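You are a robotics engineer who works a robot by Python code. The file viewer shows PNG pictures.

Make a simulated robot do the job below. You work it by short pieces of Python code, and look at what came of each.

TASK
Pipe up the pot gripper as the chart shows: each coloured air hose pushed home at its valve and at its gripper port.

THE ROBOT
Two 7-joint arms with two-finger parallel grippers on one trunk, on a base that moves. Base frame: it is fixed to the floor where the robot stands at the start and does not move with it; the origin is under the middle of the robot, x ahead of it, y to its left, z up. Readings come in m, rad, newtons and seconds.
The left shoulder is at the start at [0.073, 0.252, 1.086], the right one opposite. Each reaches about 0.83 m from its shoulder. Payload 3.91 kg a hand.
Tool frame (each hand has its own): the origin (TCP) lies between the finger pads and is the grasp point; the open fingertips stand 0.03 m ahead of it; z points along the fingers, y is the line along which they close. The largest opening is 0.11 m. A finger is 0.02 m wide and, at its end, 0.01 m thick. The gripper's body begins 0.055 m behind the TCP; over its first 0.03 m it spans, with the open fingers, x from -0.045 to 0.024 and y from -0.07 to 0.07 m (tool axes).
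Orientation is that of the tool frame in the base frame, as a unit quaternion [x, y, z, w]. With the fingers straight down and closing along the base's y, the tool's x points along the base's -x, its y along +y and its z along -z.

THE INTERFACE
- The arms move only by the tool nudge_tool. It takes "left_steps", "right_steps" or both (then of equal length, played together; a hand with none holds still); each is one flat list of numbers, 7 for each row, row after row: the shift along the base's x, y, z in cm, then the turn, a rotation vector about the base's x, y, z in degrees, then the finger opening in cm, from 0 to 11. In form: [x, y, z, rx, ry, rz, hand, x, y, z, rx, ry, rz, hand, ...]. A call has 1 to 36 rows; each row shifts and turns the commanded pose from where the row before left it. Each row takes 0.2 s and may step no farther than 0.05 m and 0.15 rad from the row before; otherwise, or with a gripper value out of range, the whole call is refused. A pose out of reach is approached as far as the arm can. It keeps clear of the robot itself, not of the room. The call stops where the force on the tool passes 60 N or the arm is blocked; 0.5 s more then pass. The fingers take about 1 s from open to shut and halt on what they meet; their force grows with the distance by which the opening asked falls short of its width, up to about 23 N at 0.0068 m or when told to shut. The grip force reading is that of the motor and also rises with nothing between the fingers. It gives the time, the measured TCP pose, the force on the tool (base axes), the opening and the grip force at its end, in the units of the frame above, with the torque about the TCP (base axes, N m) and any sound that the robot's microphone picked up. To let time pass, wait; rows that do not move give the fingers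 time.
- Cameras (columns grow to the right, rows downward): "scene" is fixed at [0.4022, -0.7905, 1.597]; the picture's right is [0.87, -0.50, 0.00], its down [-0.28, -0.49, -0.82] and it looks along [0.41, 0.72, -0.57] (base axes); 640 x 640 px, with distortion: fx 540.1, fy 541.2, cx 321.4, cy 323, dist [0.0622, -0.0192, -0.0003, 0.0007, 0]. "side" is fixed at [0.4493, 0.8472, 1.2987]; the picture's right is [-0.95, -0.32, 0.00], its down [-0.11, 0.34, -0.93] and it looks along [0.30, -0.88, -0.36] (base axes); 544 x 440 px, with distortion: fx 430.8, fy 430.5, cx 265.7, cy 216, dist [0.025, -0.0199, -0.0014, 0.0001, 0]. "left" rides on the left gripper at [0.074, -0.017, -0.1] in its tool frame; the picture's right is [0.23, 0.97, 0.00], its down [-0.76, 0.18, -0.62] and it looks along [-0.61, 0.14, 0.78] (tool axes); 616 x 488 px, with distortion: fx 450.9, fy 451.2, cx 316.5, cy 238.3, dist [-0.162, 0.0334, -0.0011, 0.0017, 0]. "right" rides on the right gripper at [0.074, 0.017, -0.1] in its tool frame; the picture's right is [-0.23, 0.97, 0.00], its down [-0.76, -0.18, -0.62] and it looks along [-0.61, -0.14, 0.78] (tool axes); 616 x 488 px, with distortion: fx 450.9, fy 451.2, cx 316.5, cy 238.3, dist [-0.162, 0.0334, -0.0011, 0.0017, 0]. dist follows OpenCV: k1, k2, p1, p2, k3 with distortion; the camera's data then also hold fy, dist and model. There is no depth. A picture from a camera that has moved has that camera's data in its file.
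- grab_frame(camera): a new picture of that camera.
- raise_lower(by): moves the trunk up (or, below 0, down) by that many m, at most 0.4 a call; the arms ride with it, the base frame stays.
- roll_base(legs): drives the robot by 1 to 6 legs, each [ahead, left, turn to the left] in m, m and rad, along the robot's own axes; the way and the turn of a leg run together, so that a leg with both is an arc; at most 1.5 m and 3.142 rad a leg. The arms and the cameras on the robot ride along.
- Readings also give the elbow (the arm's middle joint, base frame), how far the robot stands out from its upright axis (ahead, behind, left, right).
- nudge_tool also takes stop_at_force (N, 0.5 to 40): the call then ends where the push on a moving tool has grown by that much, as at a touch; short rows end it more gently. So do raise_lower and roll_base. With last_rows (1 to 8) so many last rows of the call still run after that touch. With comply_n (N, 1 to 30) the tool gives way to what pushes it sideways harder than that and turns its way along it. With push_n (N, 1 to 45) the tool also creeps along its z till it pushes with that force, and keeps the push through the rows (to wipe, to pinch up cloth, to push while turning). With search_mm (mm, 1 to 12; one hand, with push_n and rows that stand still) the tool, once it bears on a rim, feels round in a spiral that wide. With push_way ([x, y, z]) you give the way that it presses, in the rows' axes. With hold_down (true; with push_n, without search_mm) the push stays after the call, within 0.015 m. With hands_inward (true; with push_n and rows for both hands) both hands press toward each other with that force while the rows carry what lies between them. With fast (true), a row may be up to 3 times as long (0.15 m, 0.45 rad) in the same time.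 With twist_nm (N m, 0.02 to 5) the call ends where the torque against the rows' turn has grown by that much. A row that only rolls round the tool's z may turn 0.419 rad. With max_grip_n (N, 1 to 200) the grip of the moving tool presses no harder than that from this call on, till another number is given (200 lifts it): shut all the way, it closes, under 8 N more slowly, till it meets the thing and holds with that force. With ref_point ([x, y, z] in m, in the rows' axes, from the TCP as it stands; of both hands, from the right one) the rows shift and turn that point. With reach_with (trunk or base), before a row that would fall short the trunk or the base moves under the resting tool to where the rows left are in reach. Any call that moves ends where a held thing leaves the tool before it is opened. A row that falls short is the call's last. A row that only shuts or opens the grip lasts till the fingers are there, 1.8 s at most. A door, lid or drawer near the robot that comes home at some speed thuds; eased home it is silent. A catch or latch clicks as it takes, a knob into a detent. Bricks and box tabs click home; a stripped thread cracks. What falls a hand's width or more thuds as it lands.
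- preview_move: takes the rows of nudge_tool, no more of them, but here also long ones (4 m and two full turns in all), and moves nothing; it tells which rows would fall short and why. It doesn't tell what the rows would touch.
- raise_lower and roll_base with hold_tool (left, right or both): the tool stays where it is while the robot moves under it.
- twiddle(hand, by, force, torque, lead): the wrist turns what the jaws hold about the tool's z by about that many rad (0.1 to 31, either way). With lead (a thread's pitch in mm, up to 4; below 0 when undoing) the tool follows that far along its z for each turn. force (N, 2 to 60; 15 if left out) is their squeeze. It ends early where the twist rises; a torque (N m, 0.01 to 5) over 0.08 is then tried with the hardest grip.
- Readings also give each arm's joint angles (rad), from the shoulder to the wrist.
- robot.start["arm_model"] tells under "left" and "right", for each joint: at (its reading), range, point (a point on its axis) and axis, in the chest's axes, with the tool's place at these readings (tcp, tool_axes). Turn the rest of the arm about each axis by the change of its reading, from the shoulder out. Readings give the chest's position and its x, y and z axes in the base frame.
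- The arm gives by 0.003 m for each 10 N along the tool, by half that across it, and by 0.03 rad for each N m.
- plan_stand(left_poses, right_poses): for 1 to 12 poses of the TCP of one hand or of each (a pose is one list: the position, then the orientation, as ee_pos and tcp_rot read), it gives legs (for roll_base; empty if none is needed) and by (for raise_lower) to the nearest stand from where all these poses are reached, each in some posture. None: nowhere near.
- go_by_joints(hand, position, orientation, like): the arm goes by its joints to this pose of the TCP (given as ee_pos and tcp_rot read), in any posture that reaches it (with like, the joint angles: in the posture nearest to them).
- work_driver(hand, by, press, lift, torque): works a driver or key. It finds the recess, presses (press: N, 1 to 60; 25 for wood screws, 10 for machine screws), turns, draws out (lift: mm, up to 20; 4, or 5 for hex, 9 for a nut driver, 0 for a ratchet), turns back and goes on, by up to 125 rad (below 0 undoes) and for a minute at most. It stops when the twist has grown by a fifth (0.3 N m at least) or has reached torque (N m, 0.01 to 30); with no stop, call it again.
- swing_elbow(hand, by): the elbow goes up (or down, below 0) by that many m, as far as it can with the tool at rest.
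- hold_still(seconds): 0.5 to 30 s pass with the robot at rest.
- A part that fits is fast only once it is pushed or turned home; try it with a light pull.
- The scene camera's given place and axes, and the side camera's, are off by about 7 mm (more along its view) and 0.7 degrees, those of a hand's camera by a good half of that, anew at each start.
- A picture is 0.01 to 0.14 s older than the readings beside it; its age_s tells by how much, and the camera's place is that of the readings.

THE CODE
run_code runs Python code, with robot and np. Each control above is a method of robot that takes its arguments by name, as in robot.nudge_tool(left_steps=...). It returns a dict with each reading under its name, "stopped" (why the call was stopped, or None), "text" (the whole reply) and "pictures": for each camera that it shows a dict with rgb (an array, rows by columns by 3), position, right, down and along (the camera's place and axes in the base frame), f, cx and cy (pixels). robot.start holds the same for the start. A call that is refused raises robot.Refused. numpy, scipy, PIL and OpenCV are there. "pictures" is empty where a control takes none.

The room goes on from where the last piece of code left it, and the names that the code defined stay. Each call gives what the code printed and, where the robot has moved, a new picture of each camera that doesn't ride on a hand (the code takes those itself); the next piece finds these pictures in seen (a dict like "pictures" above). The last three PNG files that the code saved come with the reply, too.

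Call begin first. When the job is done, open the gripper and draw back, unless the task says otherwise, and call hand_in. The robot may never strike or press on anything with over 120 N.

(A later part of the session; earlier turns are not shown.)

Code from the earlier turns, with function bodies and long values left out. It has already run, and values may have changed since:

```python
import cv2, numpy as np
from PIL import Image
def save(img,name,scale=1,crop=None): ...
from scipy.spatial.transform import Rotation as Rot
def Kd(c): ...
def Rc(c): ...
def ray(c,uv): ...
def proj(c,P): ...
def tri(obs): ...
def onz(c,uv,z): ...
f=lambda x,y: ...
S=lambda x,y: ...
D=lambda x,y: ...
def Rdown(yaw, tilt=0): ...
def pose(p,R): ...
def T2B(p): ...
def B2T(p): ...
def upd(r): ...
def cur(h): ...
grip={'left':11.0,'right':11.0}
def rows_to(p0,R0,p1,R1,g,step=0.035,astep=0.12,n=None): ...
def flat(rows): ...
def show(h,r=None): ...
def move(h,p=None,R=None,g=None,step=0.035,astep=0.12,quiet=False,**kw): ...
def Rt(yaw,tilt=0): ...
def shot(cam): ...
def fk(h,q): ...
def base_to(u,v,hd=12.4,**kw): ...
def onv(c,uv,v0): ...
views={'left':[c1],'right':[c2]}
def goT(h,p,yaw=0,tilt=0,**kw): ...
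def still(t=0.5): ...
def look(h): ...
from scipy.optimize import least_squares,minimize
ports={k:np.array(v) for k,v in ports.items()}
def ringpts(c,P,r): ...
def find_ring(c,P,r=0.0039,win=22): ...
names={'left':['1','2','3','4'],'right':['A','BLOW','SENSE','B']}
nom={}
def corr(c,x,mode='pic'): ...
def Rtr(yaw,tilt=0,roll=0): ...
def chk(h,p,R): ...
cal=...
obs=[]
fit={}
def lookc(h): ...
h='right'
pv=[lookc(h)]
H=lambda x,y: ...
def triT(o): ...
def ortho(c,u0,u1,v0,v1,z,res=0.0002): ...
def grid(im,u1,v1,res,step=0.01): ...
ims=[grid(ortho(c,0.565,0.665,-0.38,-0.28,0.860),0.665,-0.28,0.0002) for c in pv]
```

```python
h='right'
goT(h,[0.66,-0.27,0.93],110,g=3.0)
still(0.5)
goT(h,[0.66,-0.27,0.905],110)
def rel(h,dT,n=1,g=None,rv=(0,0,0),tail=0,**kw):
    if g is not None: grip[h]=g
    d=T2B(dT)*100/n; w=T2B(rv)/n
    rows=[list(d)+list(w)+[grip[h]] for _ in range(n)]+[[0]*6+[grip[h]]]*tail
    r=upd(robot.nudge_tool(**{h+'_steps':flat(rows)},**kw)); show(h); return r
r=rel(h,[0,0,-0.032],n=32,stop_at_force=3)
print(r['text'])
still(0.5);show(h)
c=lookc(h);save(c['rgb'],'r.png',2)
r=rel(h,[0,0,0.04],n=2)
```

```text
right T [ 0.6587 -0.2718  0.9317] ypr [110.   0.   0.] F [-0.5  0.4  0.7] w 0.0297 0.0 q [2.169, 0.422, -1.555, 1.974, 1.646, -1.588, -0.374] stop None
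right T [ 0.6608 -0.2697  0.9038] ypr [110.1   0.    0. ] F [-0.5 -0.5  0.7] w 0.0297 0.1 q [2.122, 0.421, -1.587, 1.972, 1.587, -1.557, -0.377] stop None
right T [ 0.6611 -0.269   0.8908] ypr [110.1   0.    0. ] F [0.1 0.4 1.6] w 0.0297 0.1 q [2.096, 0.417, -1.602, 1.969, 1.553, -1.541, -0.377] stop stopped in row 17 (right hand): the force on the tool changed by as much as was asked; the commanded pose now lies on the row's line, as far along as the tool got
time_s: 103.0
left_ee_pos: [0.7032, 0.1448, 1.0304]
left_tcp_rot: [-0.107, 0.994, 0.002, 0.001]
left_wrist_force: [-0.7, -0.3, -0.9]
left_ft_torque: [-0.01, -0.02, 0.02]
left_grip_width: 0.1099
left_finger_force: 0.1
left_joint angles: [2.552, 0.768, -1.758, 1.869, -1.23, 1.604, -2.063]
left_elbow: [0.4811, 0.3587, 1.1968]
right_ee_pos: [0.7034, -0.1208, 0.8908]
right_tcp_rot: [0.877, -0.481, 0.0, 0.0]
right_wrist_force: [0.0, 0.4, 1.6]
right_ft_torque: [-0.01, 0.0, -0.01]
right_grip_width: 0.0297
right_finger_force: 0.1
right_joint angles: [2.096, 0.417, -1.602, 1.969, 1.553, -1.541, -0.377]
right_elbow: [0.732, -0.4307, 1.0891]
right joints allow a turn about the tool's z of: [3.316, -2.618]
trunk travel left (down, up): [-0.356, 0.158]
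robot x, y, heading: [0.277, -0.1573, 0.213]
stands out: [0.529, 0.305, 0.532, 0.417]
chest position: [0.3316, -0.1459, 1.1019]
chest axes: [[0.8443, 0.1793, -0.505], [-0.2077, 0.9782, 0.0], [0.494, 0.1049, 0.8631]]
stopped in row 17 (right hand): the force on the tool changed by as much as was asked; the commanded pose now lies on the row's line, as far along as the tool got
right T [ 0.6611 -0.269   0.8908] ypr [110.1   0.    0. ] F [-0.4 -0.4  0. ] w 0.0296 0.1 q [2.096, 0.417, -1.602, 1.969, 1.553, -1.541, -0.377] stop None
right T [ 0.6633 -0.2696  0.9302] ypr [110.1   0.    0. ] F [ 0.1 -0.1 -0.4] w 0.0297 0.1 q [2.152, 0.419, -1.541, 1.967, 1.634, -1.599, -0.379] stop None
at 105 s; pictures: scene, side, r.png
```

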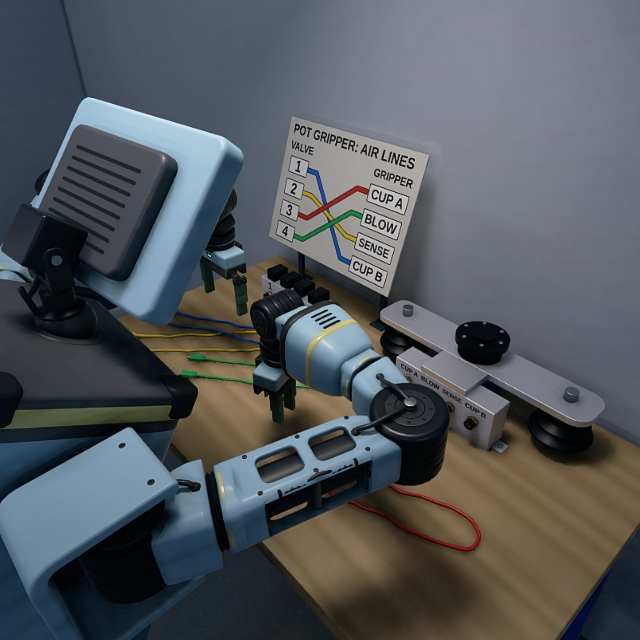

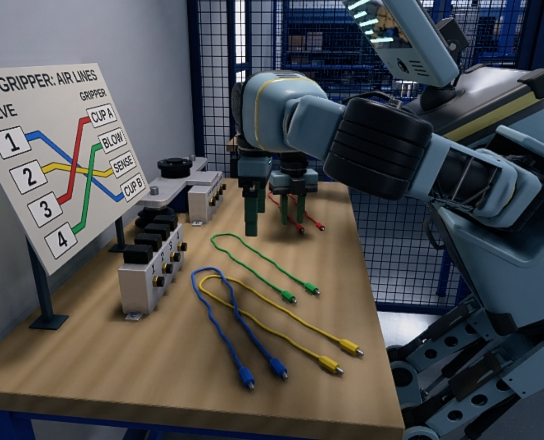

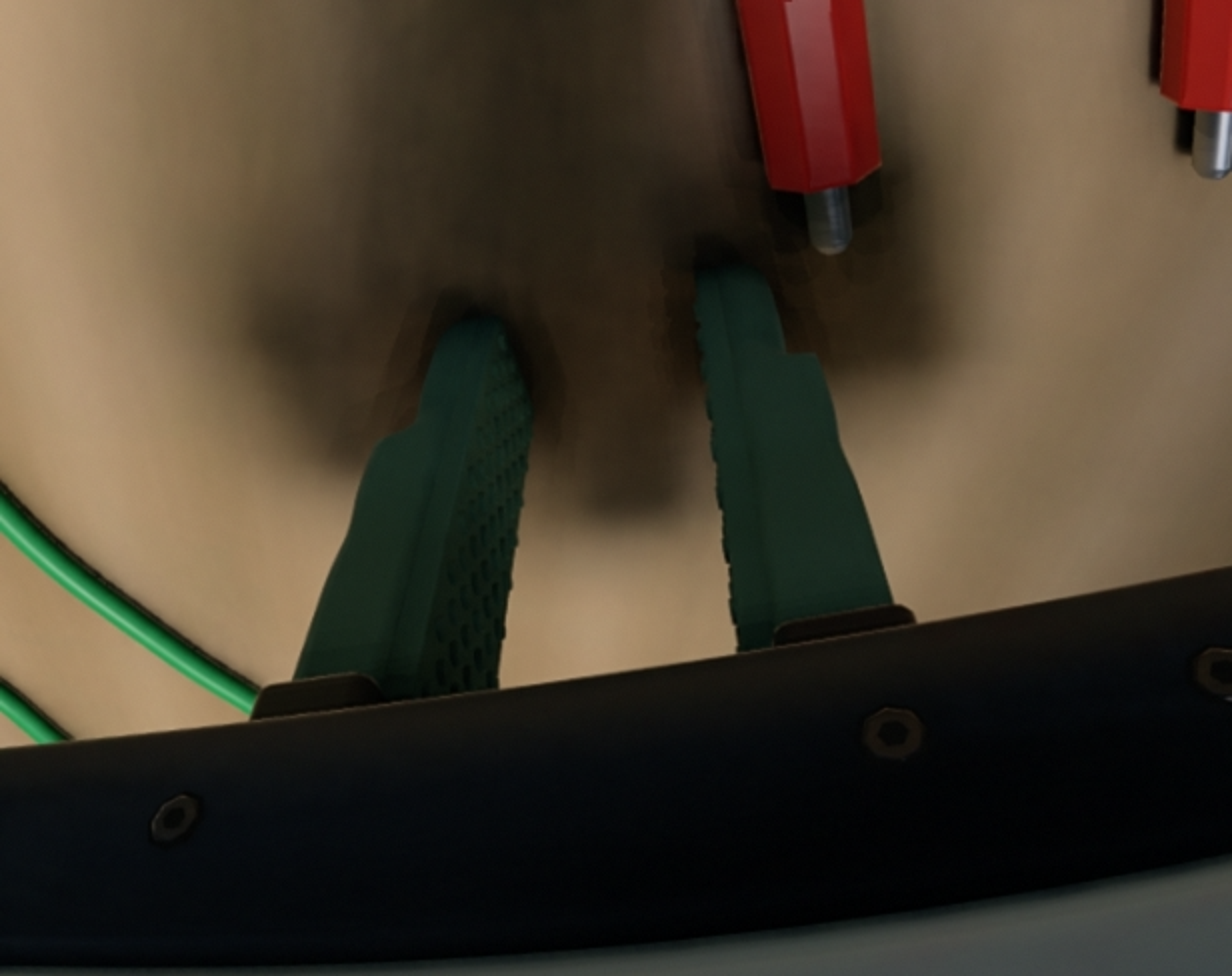

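```python
pv.append(c)
def colmap(rgb,col):
    a=rgb.astype(float)+3; R,G,B=a[...,0],a[...,1],a[...,2]; s=R+G+B
    if col=='red': return np.clip(((R-G)/s-0.2)/0.3,0,1)
    if col=='green': return np.clip(((G-R)/s-0.05)/0.25,0,1)
    if col=='blue': return np.clip(((B-R)/s-0.05)/0.3,0,1)
    if col=='yellow': return np.clip(((G-B)/s-0.14)/0.17,0,1)
dims=dict(af=0.016,Lb=0.025,Lt=0.007,at=0.010,Ls=0.011,rs=0.0027,rh=0.0027)
def plug_pts(x,D,n=8):
    # x: front face centre (table frame), yaw, pitch(up), roll
    R=Rot.from_euler('ZYX',[x[3],-x[4],x[5]])
    a=np.arange(n)*2*np.pi/n+np.pi/n
    ring=lambda s,r:np.stack([np.full(n,s),r*np.cos(a),r*np.sin(a)],1)
    k=0.5/np.cos(np.pi/n)
    body=np.vstack([ring(0,D['af']*k),ring(-D['Lb'],D['af']*k),ring(-D['Lb']-D['Lt'],D['at']*k)])
    L=D['Lb']+D['Lt']
    hose=np.vstack([ring(-L,D['rh']*1.04),ring(-L-0.02,D['rh']*1.04)])
    a2=np.arange(16)*np.pi/8
    r2=lambda s,r:np.stack([np.full(16,s),r*np.cos(a2),r*np.sin(a2)],1)
    stem=np.vstack([r2(0,D['rs'])]+[r2(D['Ls']-D['rs']+D['rs']*np.sin(t),D['rs']*np.cos(t)) for t in(0,0.5,1.0,1.4)])
    return [T2B(R.apply(p)+x[:3]) for p in(body,hose,stem)]
from scipy.spatial import ConvexHull
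def sdpoly(Q,pts):
    e=ConvexHull(Q).equations
    return (pts@e[:,:2].T+e[:,2]).max(1)
def fit_plug(cs,col,x0,D=dims,free=(0,1,2,3,4,5),dfree=(),prior=None):
    x=np.array(x0,float);D=dict(D)
    maps=[colmap(c['rgb'],col) for c in cs]
    for soft,band in((4,22),(2,10),(0.8,5)):
        rois=[]
        for c,m in zip(cs,maps):
            b,ho,s=plug_pts(x,D);Q=proj(c,b)
            x0_,y0_=np.maximum(Q.min(0)-band-2,0).astype(int);x1_,y1_=np.minimum(Q.max(0)+band+2,[615,487]).astype(int)
            pts=np.stack(np.meshgrid(np.arange(x0_,x1_),np.arange(y0_,y1_)),-1).reshape(-1,2)
            pts=pts[np.abs(sdpoly(Q,pts))<band]
            rois.append((pts,m[pts[:,1],pts[:,0]]))
        def unpack(z):
            xx=x.copy();xx[list(free)]=z[:len(free)];DD=dict(D)
            for k,v in zip(dfree,z[len(free):]):DD[k]=v
            return xx,DD
        def res(z):
            xx,DD=unpack(z);b,ho,s=plug_pts(xx,DD);out=[]
            for c,(pts,m) in zip(cs,rois):
                sdv=np.minimum(sdpoly(proj(c,b),pts),sdpoly(proj(c,ho),pts))
                out.append(1/(1+np.exp(np.clip(sdv/soft*1.5,-30,30)))-m)
            return np.concatenate(out)
        z0=np.r_[x[list(free)],[D[k] for k in dfree]]
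        xs=np.r_[np.array([1e-3]*3+[0.05]*3)[list(free)],[1e-3]*len(dfree)]
        s=least_squares(lambda w:res(z0+w*xs),np.zeros(len(z0)),diff_step=None,jac='3-point',max_nfev=30)
        x,D=unpack(z0+s.x*xs)
    return x,D,np.sqrt((s.fun**2).mean())
def draw_plug(c,x,D=dims,sc=4,half=70):
    b,ho,s=plug_pts(x,D);Q=proj(c,b);m=Q.mean(0)
    x0,y0=int(m[0]-half),int(m[1]-half)
    im=np.array(Image.fromarray(c['rgb']).crop((x0,y0,x0+2*half,y0+2*half)).resize((2*half*sc,2*half*sc),Image.BICUBIC))
    for p in(b,s):
        q=proj(c,p);q=q[ConvexHull(q).vertices]
        cv2.polylines(im,[np.round(((q-[x0,y0])+0.5)*sc-0.5).astype(np.int32)],True,(255,255,255),1)
    return im
def pr(x): return np.r_[np.round(x[:3],4),np.round(np.degrees(x[3:6]),1)]
xF,D1,e=fit_plug(pv[:3],'red',[0.637,-0.304,0.869,np.radians(111),0,0],dfree=('af','Lb','Lt','at'));print(pr(xF),D1,e)
xN,D2,e=fit_plug(pv[:3],'red',[0.586,-0.324,0.869,np.radians(111),0,0],dfree=('af','Lb','Lt','at'));print(pr(xN),D2,e)
save(np.vstack([np.hstack([draw_plug(c,xF,D1,3,60) for c in pv]),np.hstack([draw_plug(c,xN,D2,3,60) for c in pv])]),'a.png')
```

```text
[  0.638   -0.3056   0.8692 110.8      2.1    -10.9   ] {'af': np.float64(0.014091823419455226), 'Lb': np.float64(0.02379902702122538), 'Lt': np.float64(0.008264647093227983), 'at': np.float64(0.005525745258844718), 'Ls': 0.011, 'rs': 0.0027, 'rh': 0.0027} 0.19904390768262553
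[  0.5864  -0.3258   0.869  111.4      1.       6.6   ] {'af': np.float64(0.014075779037336008), 'Lb': np.float64(0.024073270743962028), 'Lt': np.float64(0.00807460162445028), 'at': np.float64(0.005560418093217464), 'Ls': 0.011, 'rs': 0.0027, 'rh': 0.0027} 0.18364089519358873
at 105 s; pictures: a.png
```

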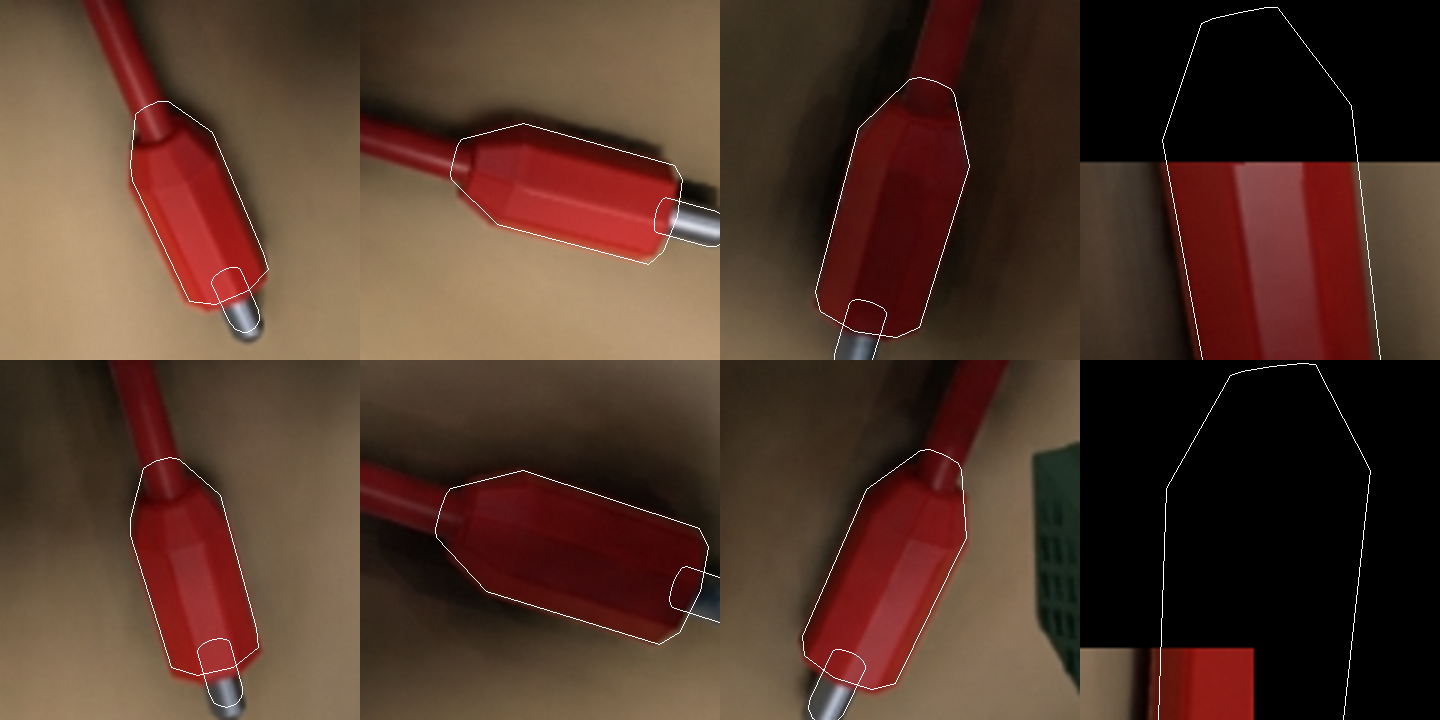

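```python
dims=dict(af=0.014,Lb=0.024,Lt=0.006,at=0.0085,Ls=0.012,rs=0.0027,rh=0.0025)
ZP=0.868; ZG=0.8918; BACK=0.014
def grasp_pt(x,z): 
    return np.array([x[0]-BACK*np.cos(x[3]),x[1]-BACK*np.sin(x[3]),z])
def refit(c,col,x0,free=(0,1,3)):
    x0=np.array(x0,float)
    x,_,e=fit_plug([c],col,x0,D=dims,free=free);return x,e
h='right'
x=np.r_[xF[:2],ZP,xF[3],0,0]
goT(h,grasp_pt(x,0.925),np.degrees(x[3]),g=3.6)
c=lookc(h);x,e=refit(c,'red',x);print(pr(x),e)
i1=draw_plug(c,x,dims)
goT(h,grasp_pt(x,0.90),np.degrees(x[3]))
c=lookc(h);x,e=refit(c,'red',x);print(pr(x),e)
save(np.hstack([i1,draw_plug(c,x,dims)]),'a.png')
save(c['rgb'],'r.png',2)
```

```text
right T [ 0.6406 -0.3193  0.9235] ypr [110.6   0.    0. ] F [ 0.1 -0.  -0.2] w 0.0357 0.0 q [2.135, 0.581, -1.534, 2.128, 1.621, -1.602, -0.389] stop None
[  0.638   -0.3039   0.868  111.3      0.       0.    ] 0.20673904792349385
right T [ 0.6445 -0.3177  0.9011] ypr [111.    0.1  -0.1] F [-0.2 -0.2  0.7] w 0.0357 0.2 q [2.091, 0.572, -1.564, 2.115, 1.566, -1.578, -0.403] stop None
[  0.637   -0.3052   0.868  110.8      0.       0.    ] 0.2251039335667077
at 107 s; pictures: scene, side, a.png, r.png
```

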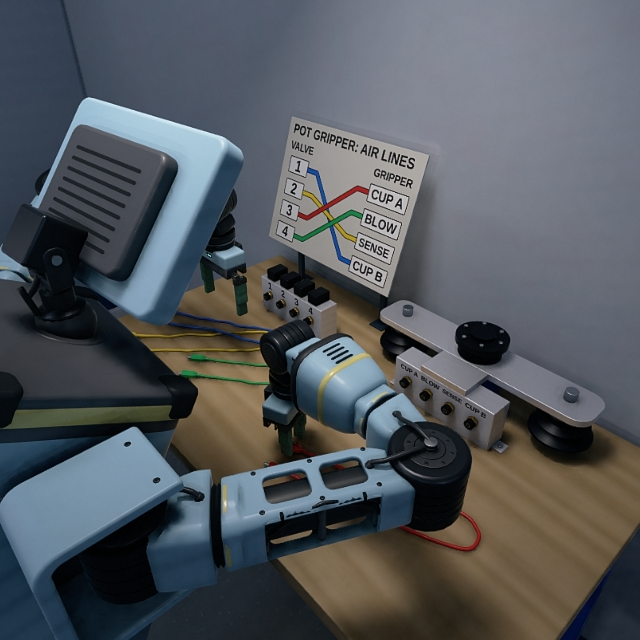

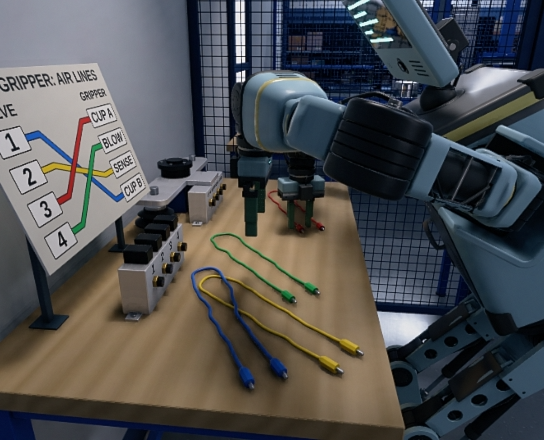

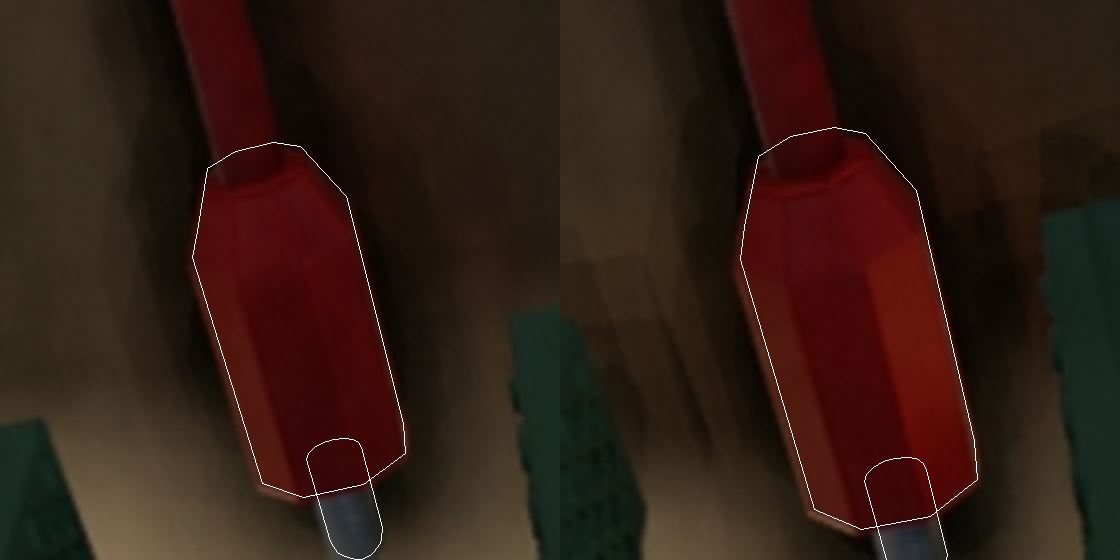

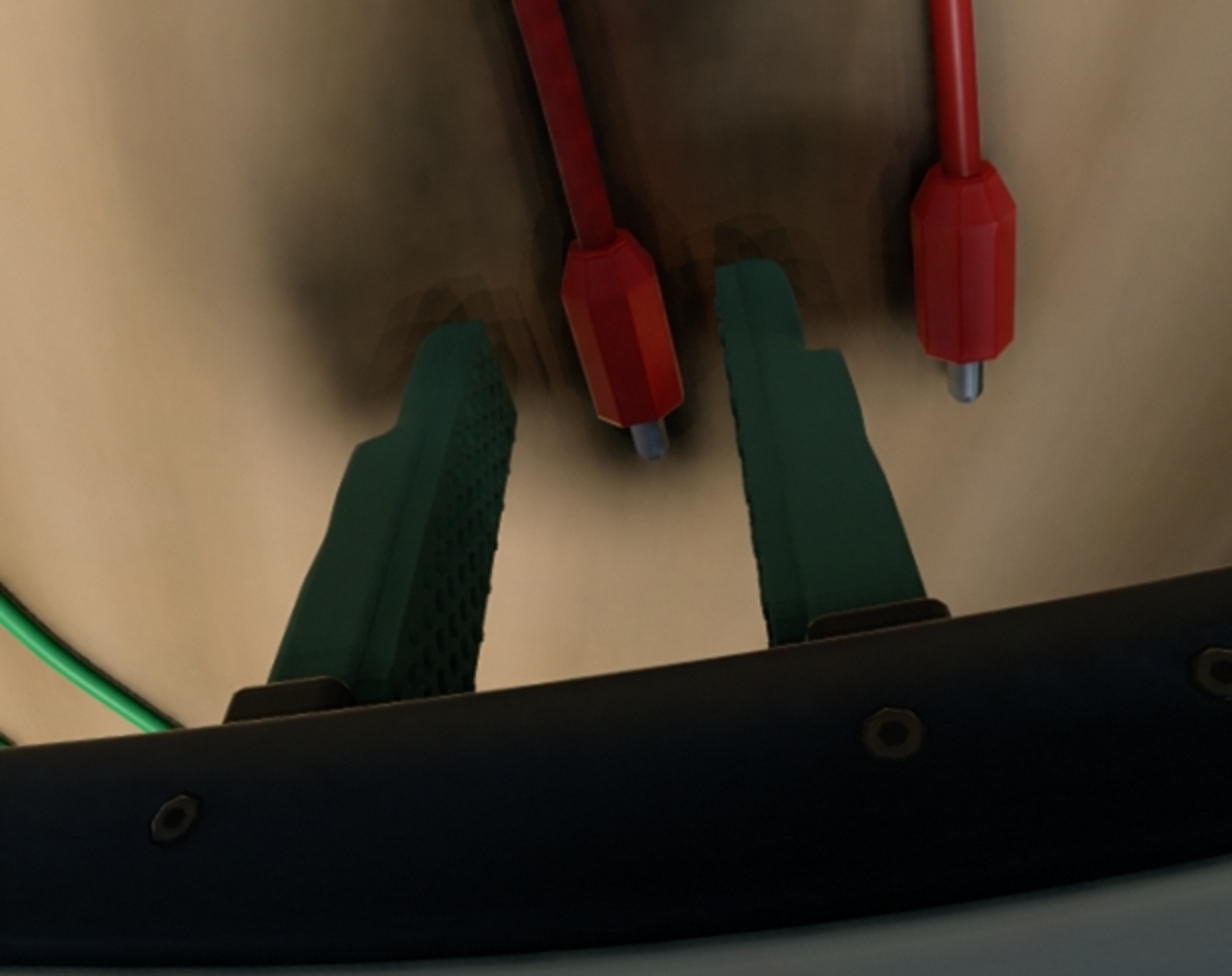

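```python
def tcp_from_cam(c):
    # TCP place implied by the picture's own (uncorrected) camera pose
    h=c['hand']; xx=cal[h]
    R=Rc(c)@Rot.from_rotvec(xx[3:6]).as_matrix().T; p=c['position']-R@xx[:3]
    Rtool=Rot.from_matrix(R)*nom[h][1].inv()
    return p-Rtool.apply(nom[h][0]),Rtool
pt,Rt_=tcp_from_cam(c);print(B2T(pt))
d=grasp_pt(x,0)-B2T(pt);d[2]=-0.005
print(d)
rel(h,d)
r=rel(h,[0,0,-0.012],n=12,stop_at_force=3)
rel(h,[0,0,0.001])
cb=lookc(h)
r=rel(h,[0,0,0],g=0,tail=2)
cg=lookc(h)
r=rel(h,[0,0,0.05],n=4)
cl=lookc(h)
save(np.hstack([a['rgb'][60:330,200:440] for a in (cb,cg,cl)]),'a.png',2)
```

```text
[ 0.6426 -0.3162  0.8992]
[-0.0007 -0.0021 -0.005 ]
right T [ 0.6434 -0.3178  0.8963] ypr [111.    0.1  -0.1] F [ 0.4 -0.6 -0.5] w 0.0357 0.0 q [2.084, 0.579, -1.569, 2.122, 1.555, -1.573, -0.403] stop None
right T [ 0.6427 -0.3181  0.8903] ypr [111.    0.1  -0.1] F [ 0.8  0.3 -0.9] w 0.0357 0.1 q [2.07, 0.576, -1.578, 2.121, 1.538, -1.566, -0.401] stop stopped in row 9 (right hand): the force on the tool changed by as much as was asked; the commanded pose now lies on the row's line, as far along as the tool got
right T [ 0.6415 -0.318   0.8915] ypr [111.    0.1  -0.1] F [-0.8  0.1 -0.6] w 0.0357 0.0 q [2.072, 0.576, -1.576, 2.121, 1.539, -1.567, -0.401] stop None
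right T [ 0.6415 -0.318   0.8915] ypr [111.    0.1  -0.1] F [ 0.5  0.9 -0.6] w 0.0137 23.0 q [2.072, 0.576, -1.576, 2.121, 1.539, -1.567, -0.401] stop None
right T [ 0.6424 -0.319   0.9398] ypr [111.    0.1  -0.1] F [-0.2  0.2  0.3] w 0.0137 22.9 q [2.145, 0.574, -1.496, 2.114, 1.655, -1.639, -0.401] stop None
at 114 s; pictures: scene, side, a.png
```

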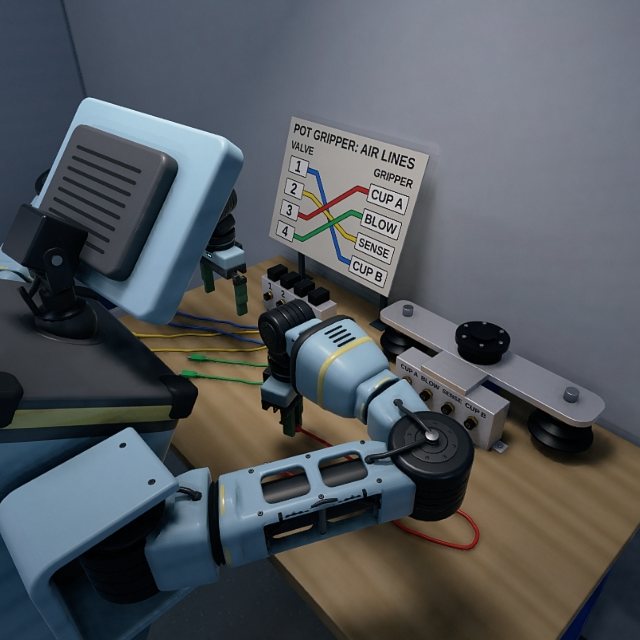

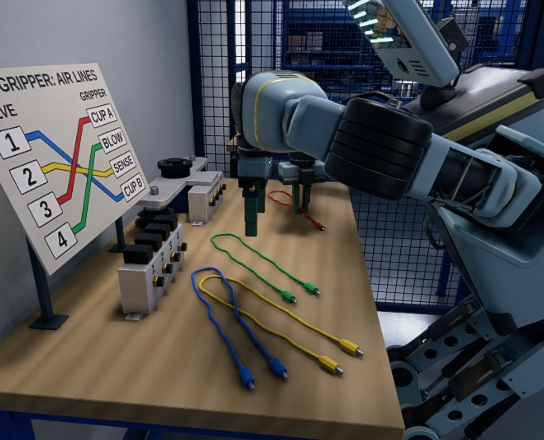

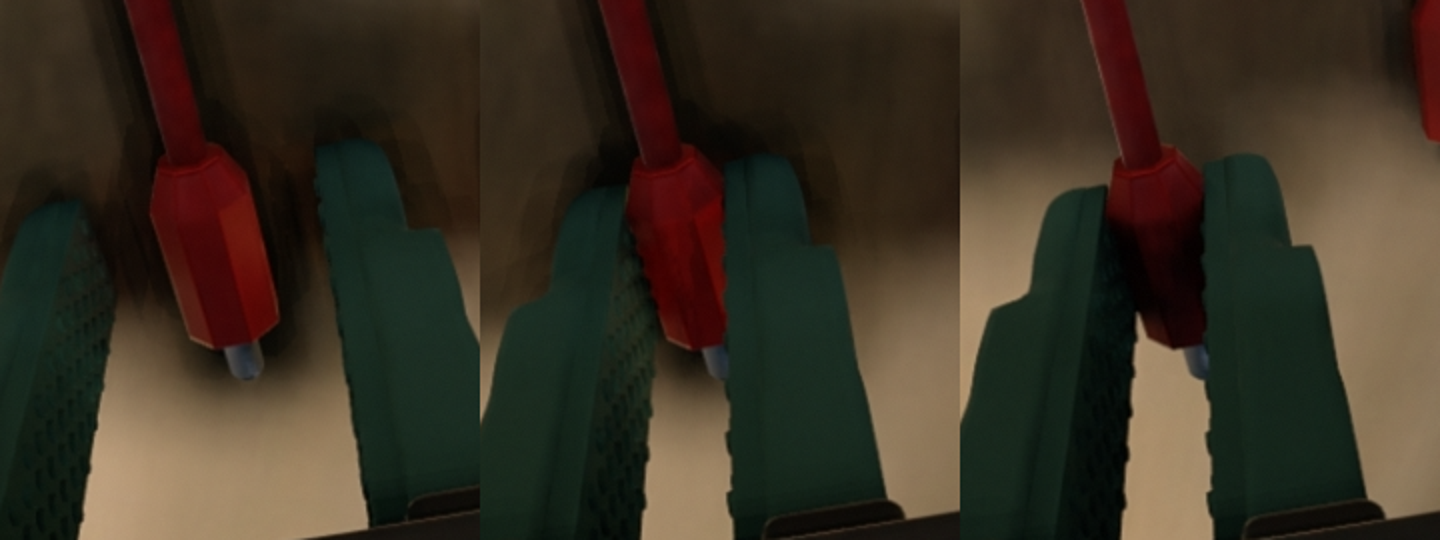

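```python
xb,e=refit(cb,'red',x);print(pr(xb),e)
def in_cam(c,PT): return (T2B(PT)-c['position'])@Rc(c)
def from_cam(c,q): return B2T(c['position']+Rc(c)@q)
def dirx(x): return np.array([np.cos(x[3])*np.cos(x[4]),np.sin(x[3])*np.cos(x[4]),np.sin(x[4])])
held=dict(face=in_cam(cb,xb[:3]),tip=in_cam(cb,xb[:3]+0.012*dirx(xb)))
def cam2tool(h,q):
    xx=cal[h];return nom[h][0]+nom[h][1].apply(xx[:3]+Rot.from_rotvec(xx[3:6]).apply(q))
print('face in tool',cam2tool(h,held['face']),'tip',cam2tool(h,held['tip']))
P=ports['A']
goT(h,[0.78,P[1],0.95],0,step=0.02,astep=0.08)
goT(h,[0.825,P[1],0.9335],0,step=0.02)
c=lookc(h)
print('tip',from_cam(c,held['tip']),'face',from_cam(c,held['face']),'port',P)
for n in names[h]:
    uv,s=find_ring(c,ports[n],0.0041,win=10); print(n,uv,s,proj(c,T2B(ports[n])))
save(c['rgb'],'r.png',2)
```

```text
[  0.6374  -0.3043   0.868  113.1      0.       0.    ] 0.29223779476881406
face in tool [-0.0146  0.0004  0.0235] tip [-0.0266  0.0009  0.0235]
right T [ 0.7791 -0.3687  0.9498] ypr [ 0.1  0.  -0.2] F [-0.4  0.3 -0.4] w 0.0137 22.8 q [2.22, 0.564, -1.541, 1.627, 1.663, -1.653, 1.056] stop None
right T [ 0.8257 -0.3681  0.9341] ypr [ 0.2  0.  -0.2] F [-0.1 -0.5 -0.3] w 0.0137 23.0 q [2.182, 0.478, -1.548, 1.405, 1.62, -1.637, 0.918] stop None
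tip [ 0.8536 -0.3661  0.9101] face [ 0.8416 -0.3666  0.9101] port [ 0.8795 -0.3688  0.9097]
A [336.7743 304.1439] -5.208958312384317 [[334.7743 295.3939]]
BLOW [215.0307 323.3077] -5.260368935271667 [[212.9307 314.4577]]
SENSE [108.7958 329.3014] 33.104566725729356 [[107.0458 329.7514]]
B [ 21.0792 340.8677] 22.371245108584795 [[ 19.2292 341.3677]]
at 121 s; pictures: scene, side, r.png
```

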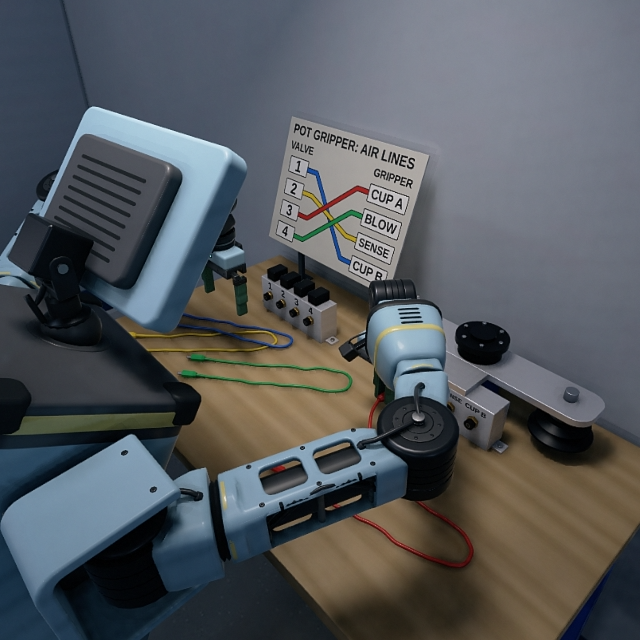

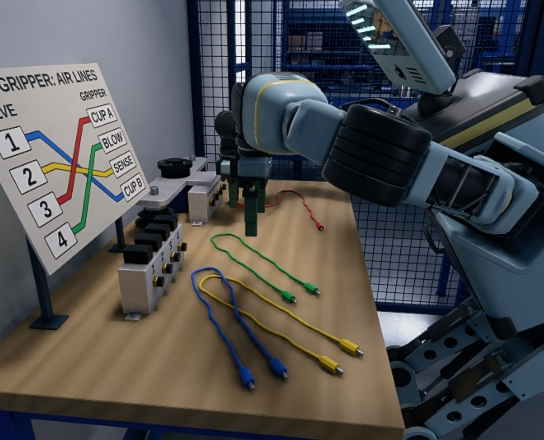

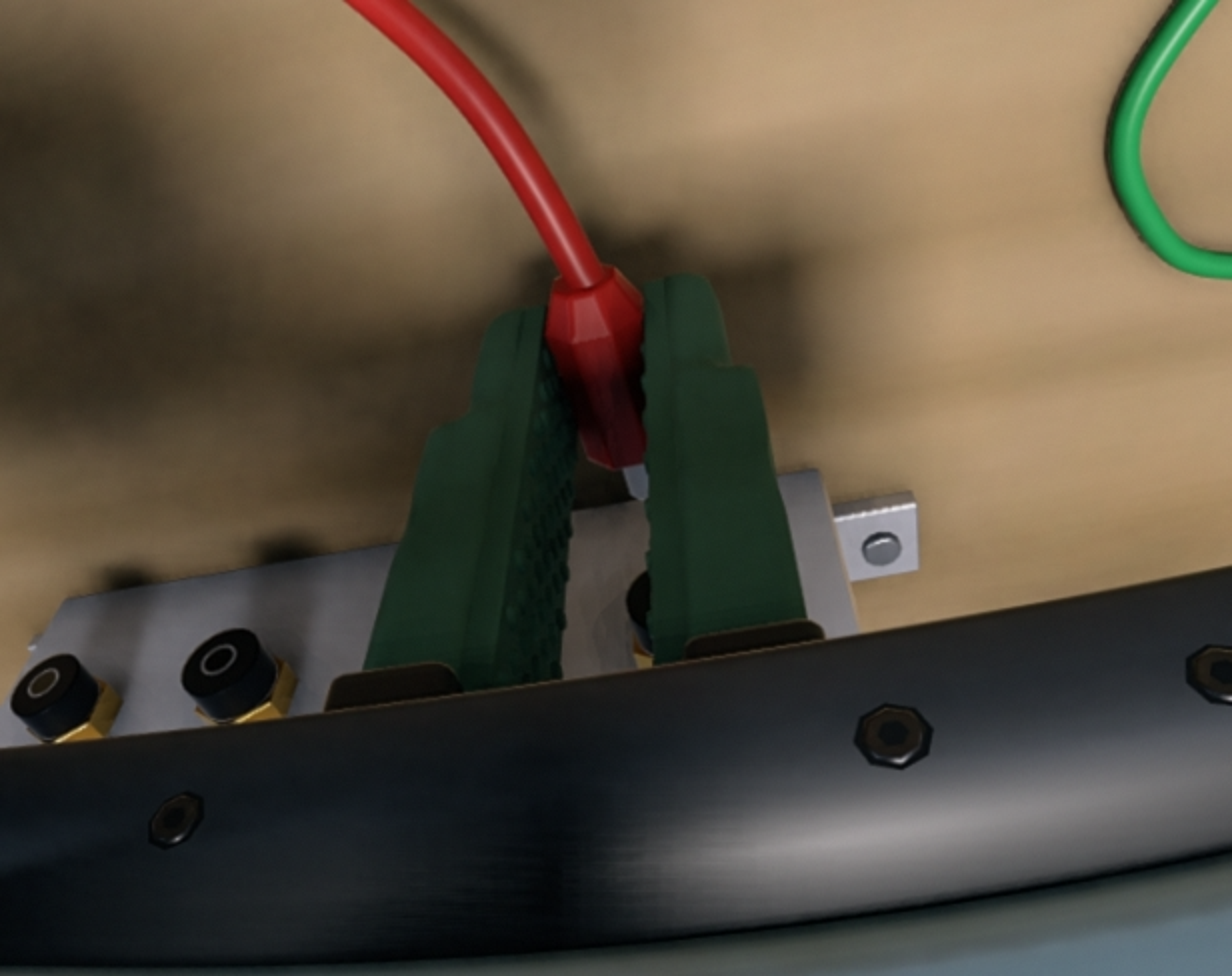

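```python
used=set()
def refine(c,verbose=True):
    h=c['hand'];ob=[]
    for n in names[h]:
        if n in used: continue
        uv,s=find_ring(c,ports[n],0.0041,win=7)
        if uv is not None and s>15: ob.append((n,uv))
    def res(x):
        cc=corr(c,x)
        return np.r_[np.concatenate([(proj(cc,T2B(ports[n]))[0]-uv)/0.4 for n,uv in ob]+[np.zeros(1)]),x[:3]/0.0006,x[3:]/0.0012]
    s=least_squares(res,np.zeros(6),x_scale=0.001)
    if verbose: print('rings',[n for n,_ in ob],'shift mm',np.round(s.x[:3]*1000,2))
    return corr(c,s.x)
def tool2cam(h,p):
    xx=cal[h];return Rot.from_rotvec(xx[3:6]).inv().apply(nom[h][1].inv().apply(np.array(p)-nom[h][0])-xx[:3])
held=dict(face=tool2cam(h,[-0.0146,0.0002,0.0235]),tip=tool2cam(h,[-0.0266,0.0002,0.0235]))
def err(h,n):
    c=refine(lookc(h)); e=ports[n]-from_cam(c,held['tip']); print('to port mm',np.round(e*1000,1)); return c,e
def zoom(c,n,sc=5,box=(250,120,390,320)):
    im=np.array(Image.fromarray(c['rgb']).crop(box).resize(((box[2]-box[0])*sc,(box[3]-box[1])*sc),Image.BICUBIC))
    im=(255*(im/255.)**0.7).astype(np.uint8)
    t=lambda q:np.round((q-box[:2]+0.5)*sc-0.5).astype(np.int32)
    for r in(0.0041,0.0095):
        for q in t(ringpts(c,ports[n],r))[::2]: cv2.circle(im,tuple(map(int,q)),1,(0,255,255),-1)
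    q=t(proj(c,T2B(from_cam(c,held['tip'])))[0]);cv2.drawMarker(im,tuple(map(int,q)),(255,255,0),0,10,1)
    return im
c,e=err(h,'A')
rel(h,e-[0.004,0,0],n=3)
c,e=err(h,'A')
save(zoom(c,'A'),'a.png')
```

```text
rings ['SENSE', 'B'] shift mm [-0.48  0.08 -0.4 ]
to port mm [26.2 -1.5 -0.9]
right T [ 0.8466 -0.3703  0.9347] ypr [ 0.2 -0.1 -0.1] F [ 0.4 -0.6 -0.4] w 0.0137 23.2 q [2.178, 0.433, -1.543, 1.288, 1.609, -1.641, 0.845] stop None
rings ['SENSE'] shift mm [0.44 0.46 0.17]
to port mm [ 4.2  0.8 -0.5]
at 124 s; pictures: scene, side, a.png
```

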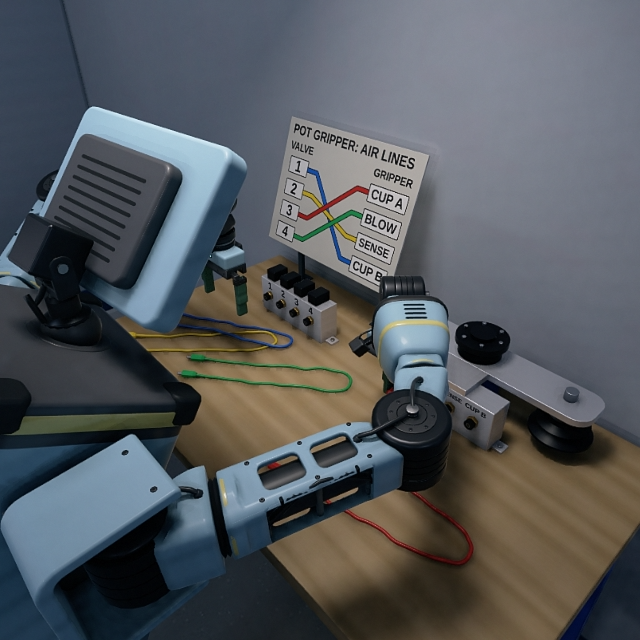

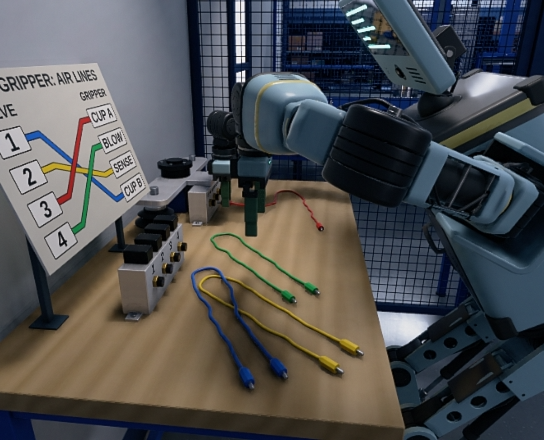

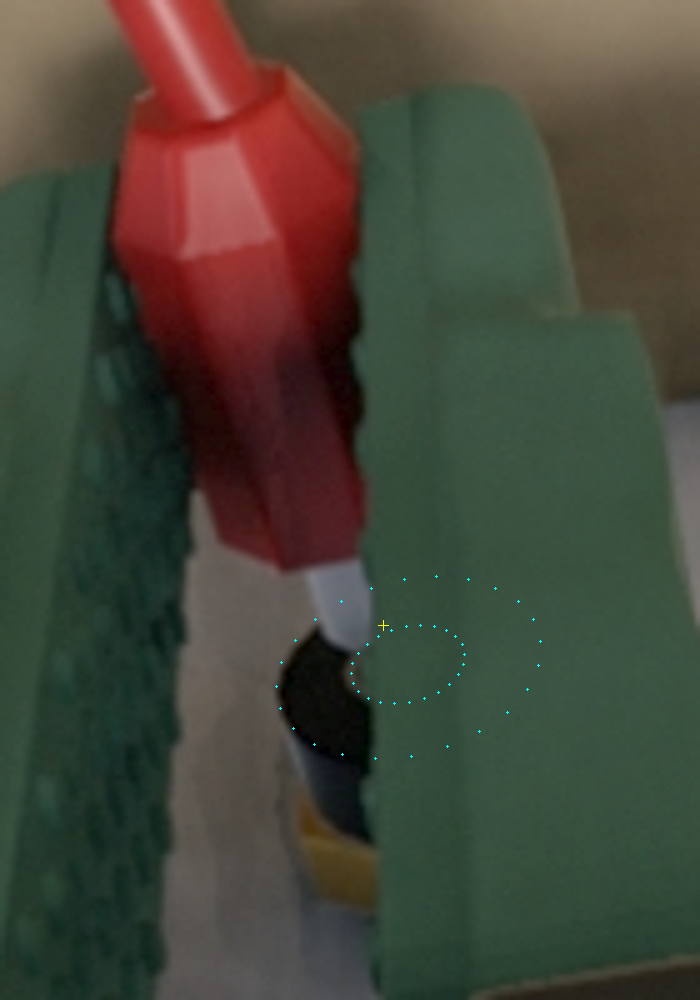

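```python
held=dict(face=tool2cam(h,[-0.0146,-0.0003,0.0235]),tip=tool2cam(h,[-0.0266,-0.0003,0.0235]))
rel(h,[0,0.0012,-0.0005])
r=rel(h,[0.018,0,0],n=24,stop_at_force=4)
print([l for l in r['text'].split('\n') if 'sound' in l or 'heard' in l or 'click' in l])
c,e=err(h,'A');show(h)
save(zoom(c,'A'),'a.png')
```

```text
right T [ 0.8482 -0.3688  0.9346] ypr [ 0.2 -0.1 -0.1] F [0.1 0.3 0. ] w 0.0137 22.8 q [2.178, 0.429, -1.543, 1.286, 1.609, -1.641, 0.845] stop None
right T [ 0.8562 -0.3686  0.933 ] ypr [ 0.2  0.1 -0.2] F [-0.6 -1.1 -0.2] w 0.0137 22.8 q [2.175, 0.408, -1.541, 1.236, 1.606, -1.644, 0.817] stop stopped in row 15 (right hand): the force on the tool changed by as much as was asked; the commanded pose now lies on the row's line, as far along as the tool got
[]
rings ['BLOW', 'SENSE'] shift mm [ 0.71 -0.31 -0.31]
to port mm [-3.6 -0.5  0.1]
right T [ 0.8561 -0.3686  0.9328] ypr [ 0.3 -0.2  0.1] F [-2.1 -1.4 -1.4] w 0.0137 22.6 q [2.175, 0.412, -1.539, 1.241, 1.604, -1.639, 0.819] stop None
at 130 s; pictures: scene, side, a.png
```

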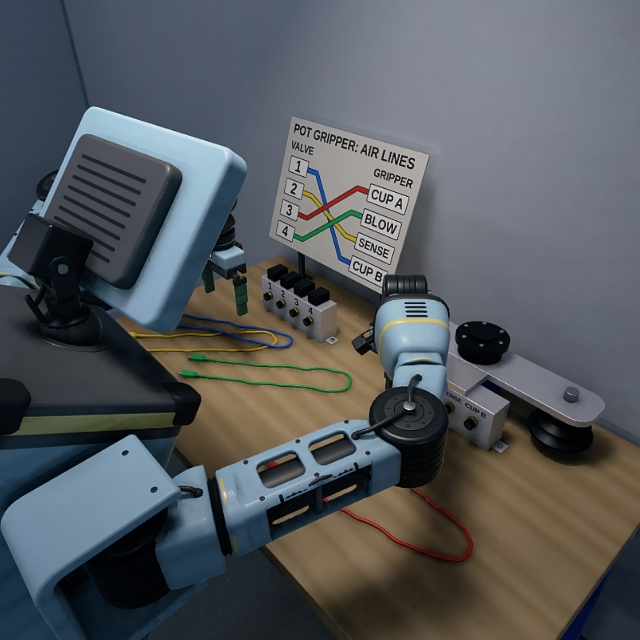

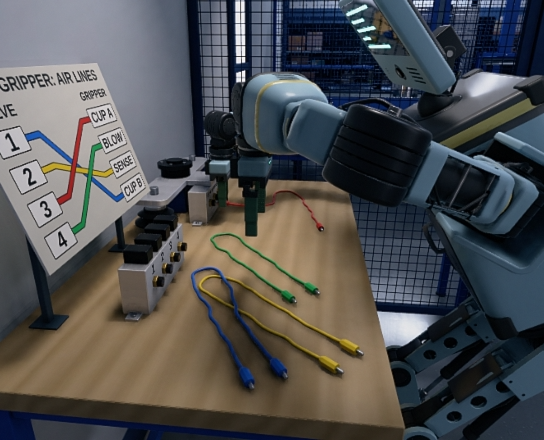

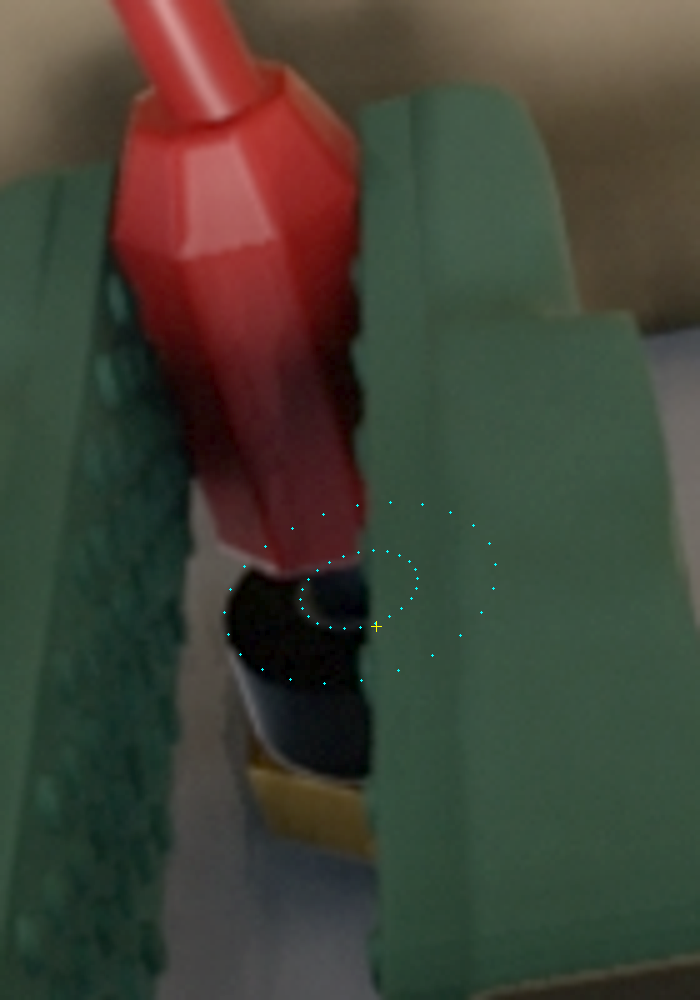

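```python
std_keys=None
def extra(r):
    skip=('time_s','left_','right_','left joints','right joints','trunk travel','robot x','stands out','chest ')
    return [l for l in r['text'].split('\n') if not l.startswith(skip)]
for i in range(6):
    r=rel(h,[0.002,0,0],n=3,tail=3,stop_at_force=12)
    print(extra(r),r[h+'_ft_torque'])
    F=B2T(r[h+'_wrist_force'])
    if r['stopped'] or F[0]<-12: break
c,e=err(h,'A');show(h)
save(zoom(c,'A'),'a.png')
```

```text
right T [ 0.8581 -0.3686  0.9331] ypr [ 0.5 -0.   0.2] F [-3.5 -1.1 -0.9] w 0.0137 22.8 q [2.173, 0.407, -1.538, 1.227, 1.606, -1.641, 0.81] stop None
[] [-0.05, 0.06, -0.02]
right T [ 0.8573 -0.369   0.9323] ypr [ 0.5 -0.   0.1] F [-7.2 -1.9  1.8] w 0.0137 22.8 q [2.173, 0.401, -1.538, 1.215, 1.606, -1.642, 0.803] stop None
[] [-0.1, 0.08, 0.02]
right T [ 0.8607 -0.3674  0.9338] ypr [0.3 0.2 0.1] F [-10.1  -2.    0.5] w 0.0137 23.5 q [2.173, 0.396, -1.538, 1.204, 1.607, -1.646, 0.798] stop None
[] [-0.09, 0.15, -0.03]
right T [ 0.8608 -0.3688  0.9333] ypr [0.5 0.6 0.2] F [-12.1  -0.7   0.5] w 0.0137 23.0 q [2.171, 0.391, -1.536, 1.192, 1.609, -1.648, 0.789] stop None
[] [-0.11, 0.27, 0.01]
rings ['BLOW', 'SENSE'] shift mm [ 0.95 -0.3  -0.05]
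to port mm [-7.7 -0.9 -0.5]
right T [ 0.8608 -0.3688  0.9333] ypr [0.5 0.6 0.1] F [-12.2  -1.1   0.5] w 0.0137 23.3 q [2.171, 0.391, -1.536, 1.192, 1.609, -1.648, 0.789] stop None
at 136 s; pictures: scene, side, a.png
```

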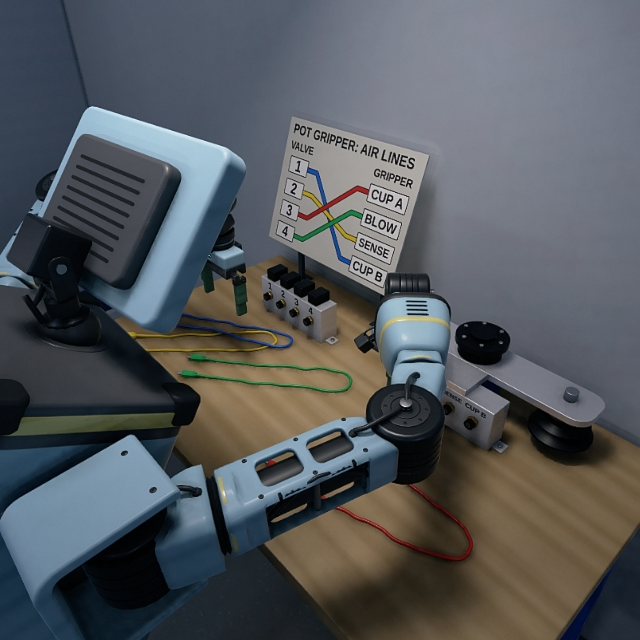

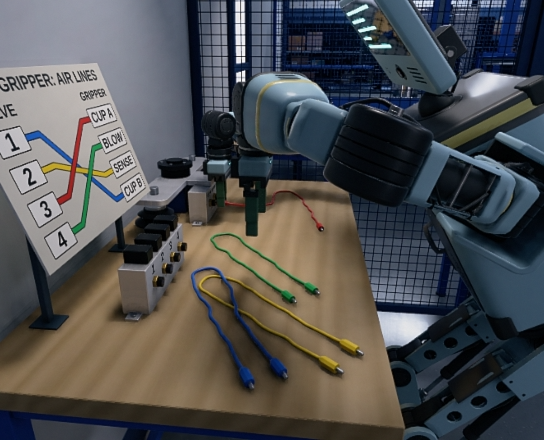

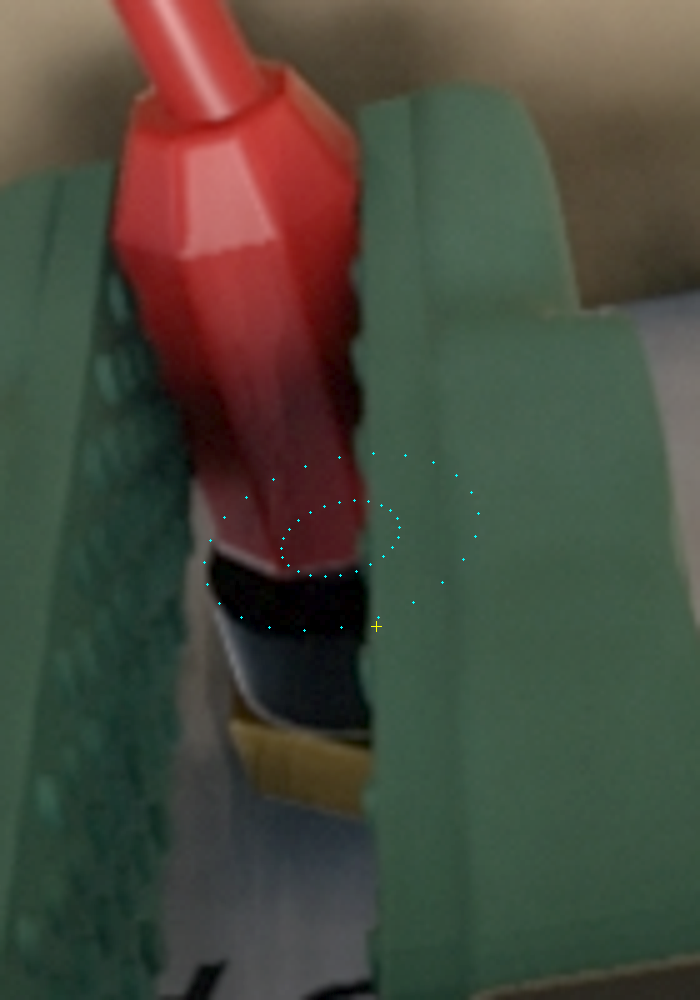

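```python
for i in range(8):
    r=rel(h,[0.0015,0,0],n=2,tail=3)
    print(extra(r),r[h+'_ft_torque'])
    F=B2T(r[h+'_wrist_force'])
    if r['stopped'] or F[0]<-21 or extra(r): break
c,e=err(h,'A');show(h)
save(zoom(c,'A'),'a.png')
```

```text
right T [ 0.8641 -0.3687  0.9336] ypr [0.5 0.3 0. ] F [-9.6 -2.6 -0.8] w 0.0137 22.4 q [2.171, 0.386, -1.536, 1.18, 1.604, -1.646, 0.784] stop None
['heard: snap'] [-0.09, 0.2, -0.02]
rings ['BLOW'] shift mm [0.5  0.57 0.14]
to port mm [-11.7  -0.    1.3]
right T [ 0.8641 -0.3687  0.9336] ypr [0.5 0.3 0. ] F [-9.4 -3.1  0.1] w 0.0137 22.5 q [2.171, 0.386, -1.536, 1.18, 1.604, -1.646, 0.784] stop None
at 138 s; pictures: scene, side, a.png
```

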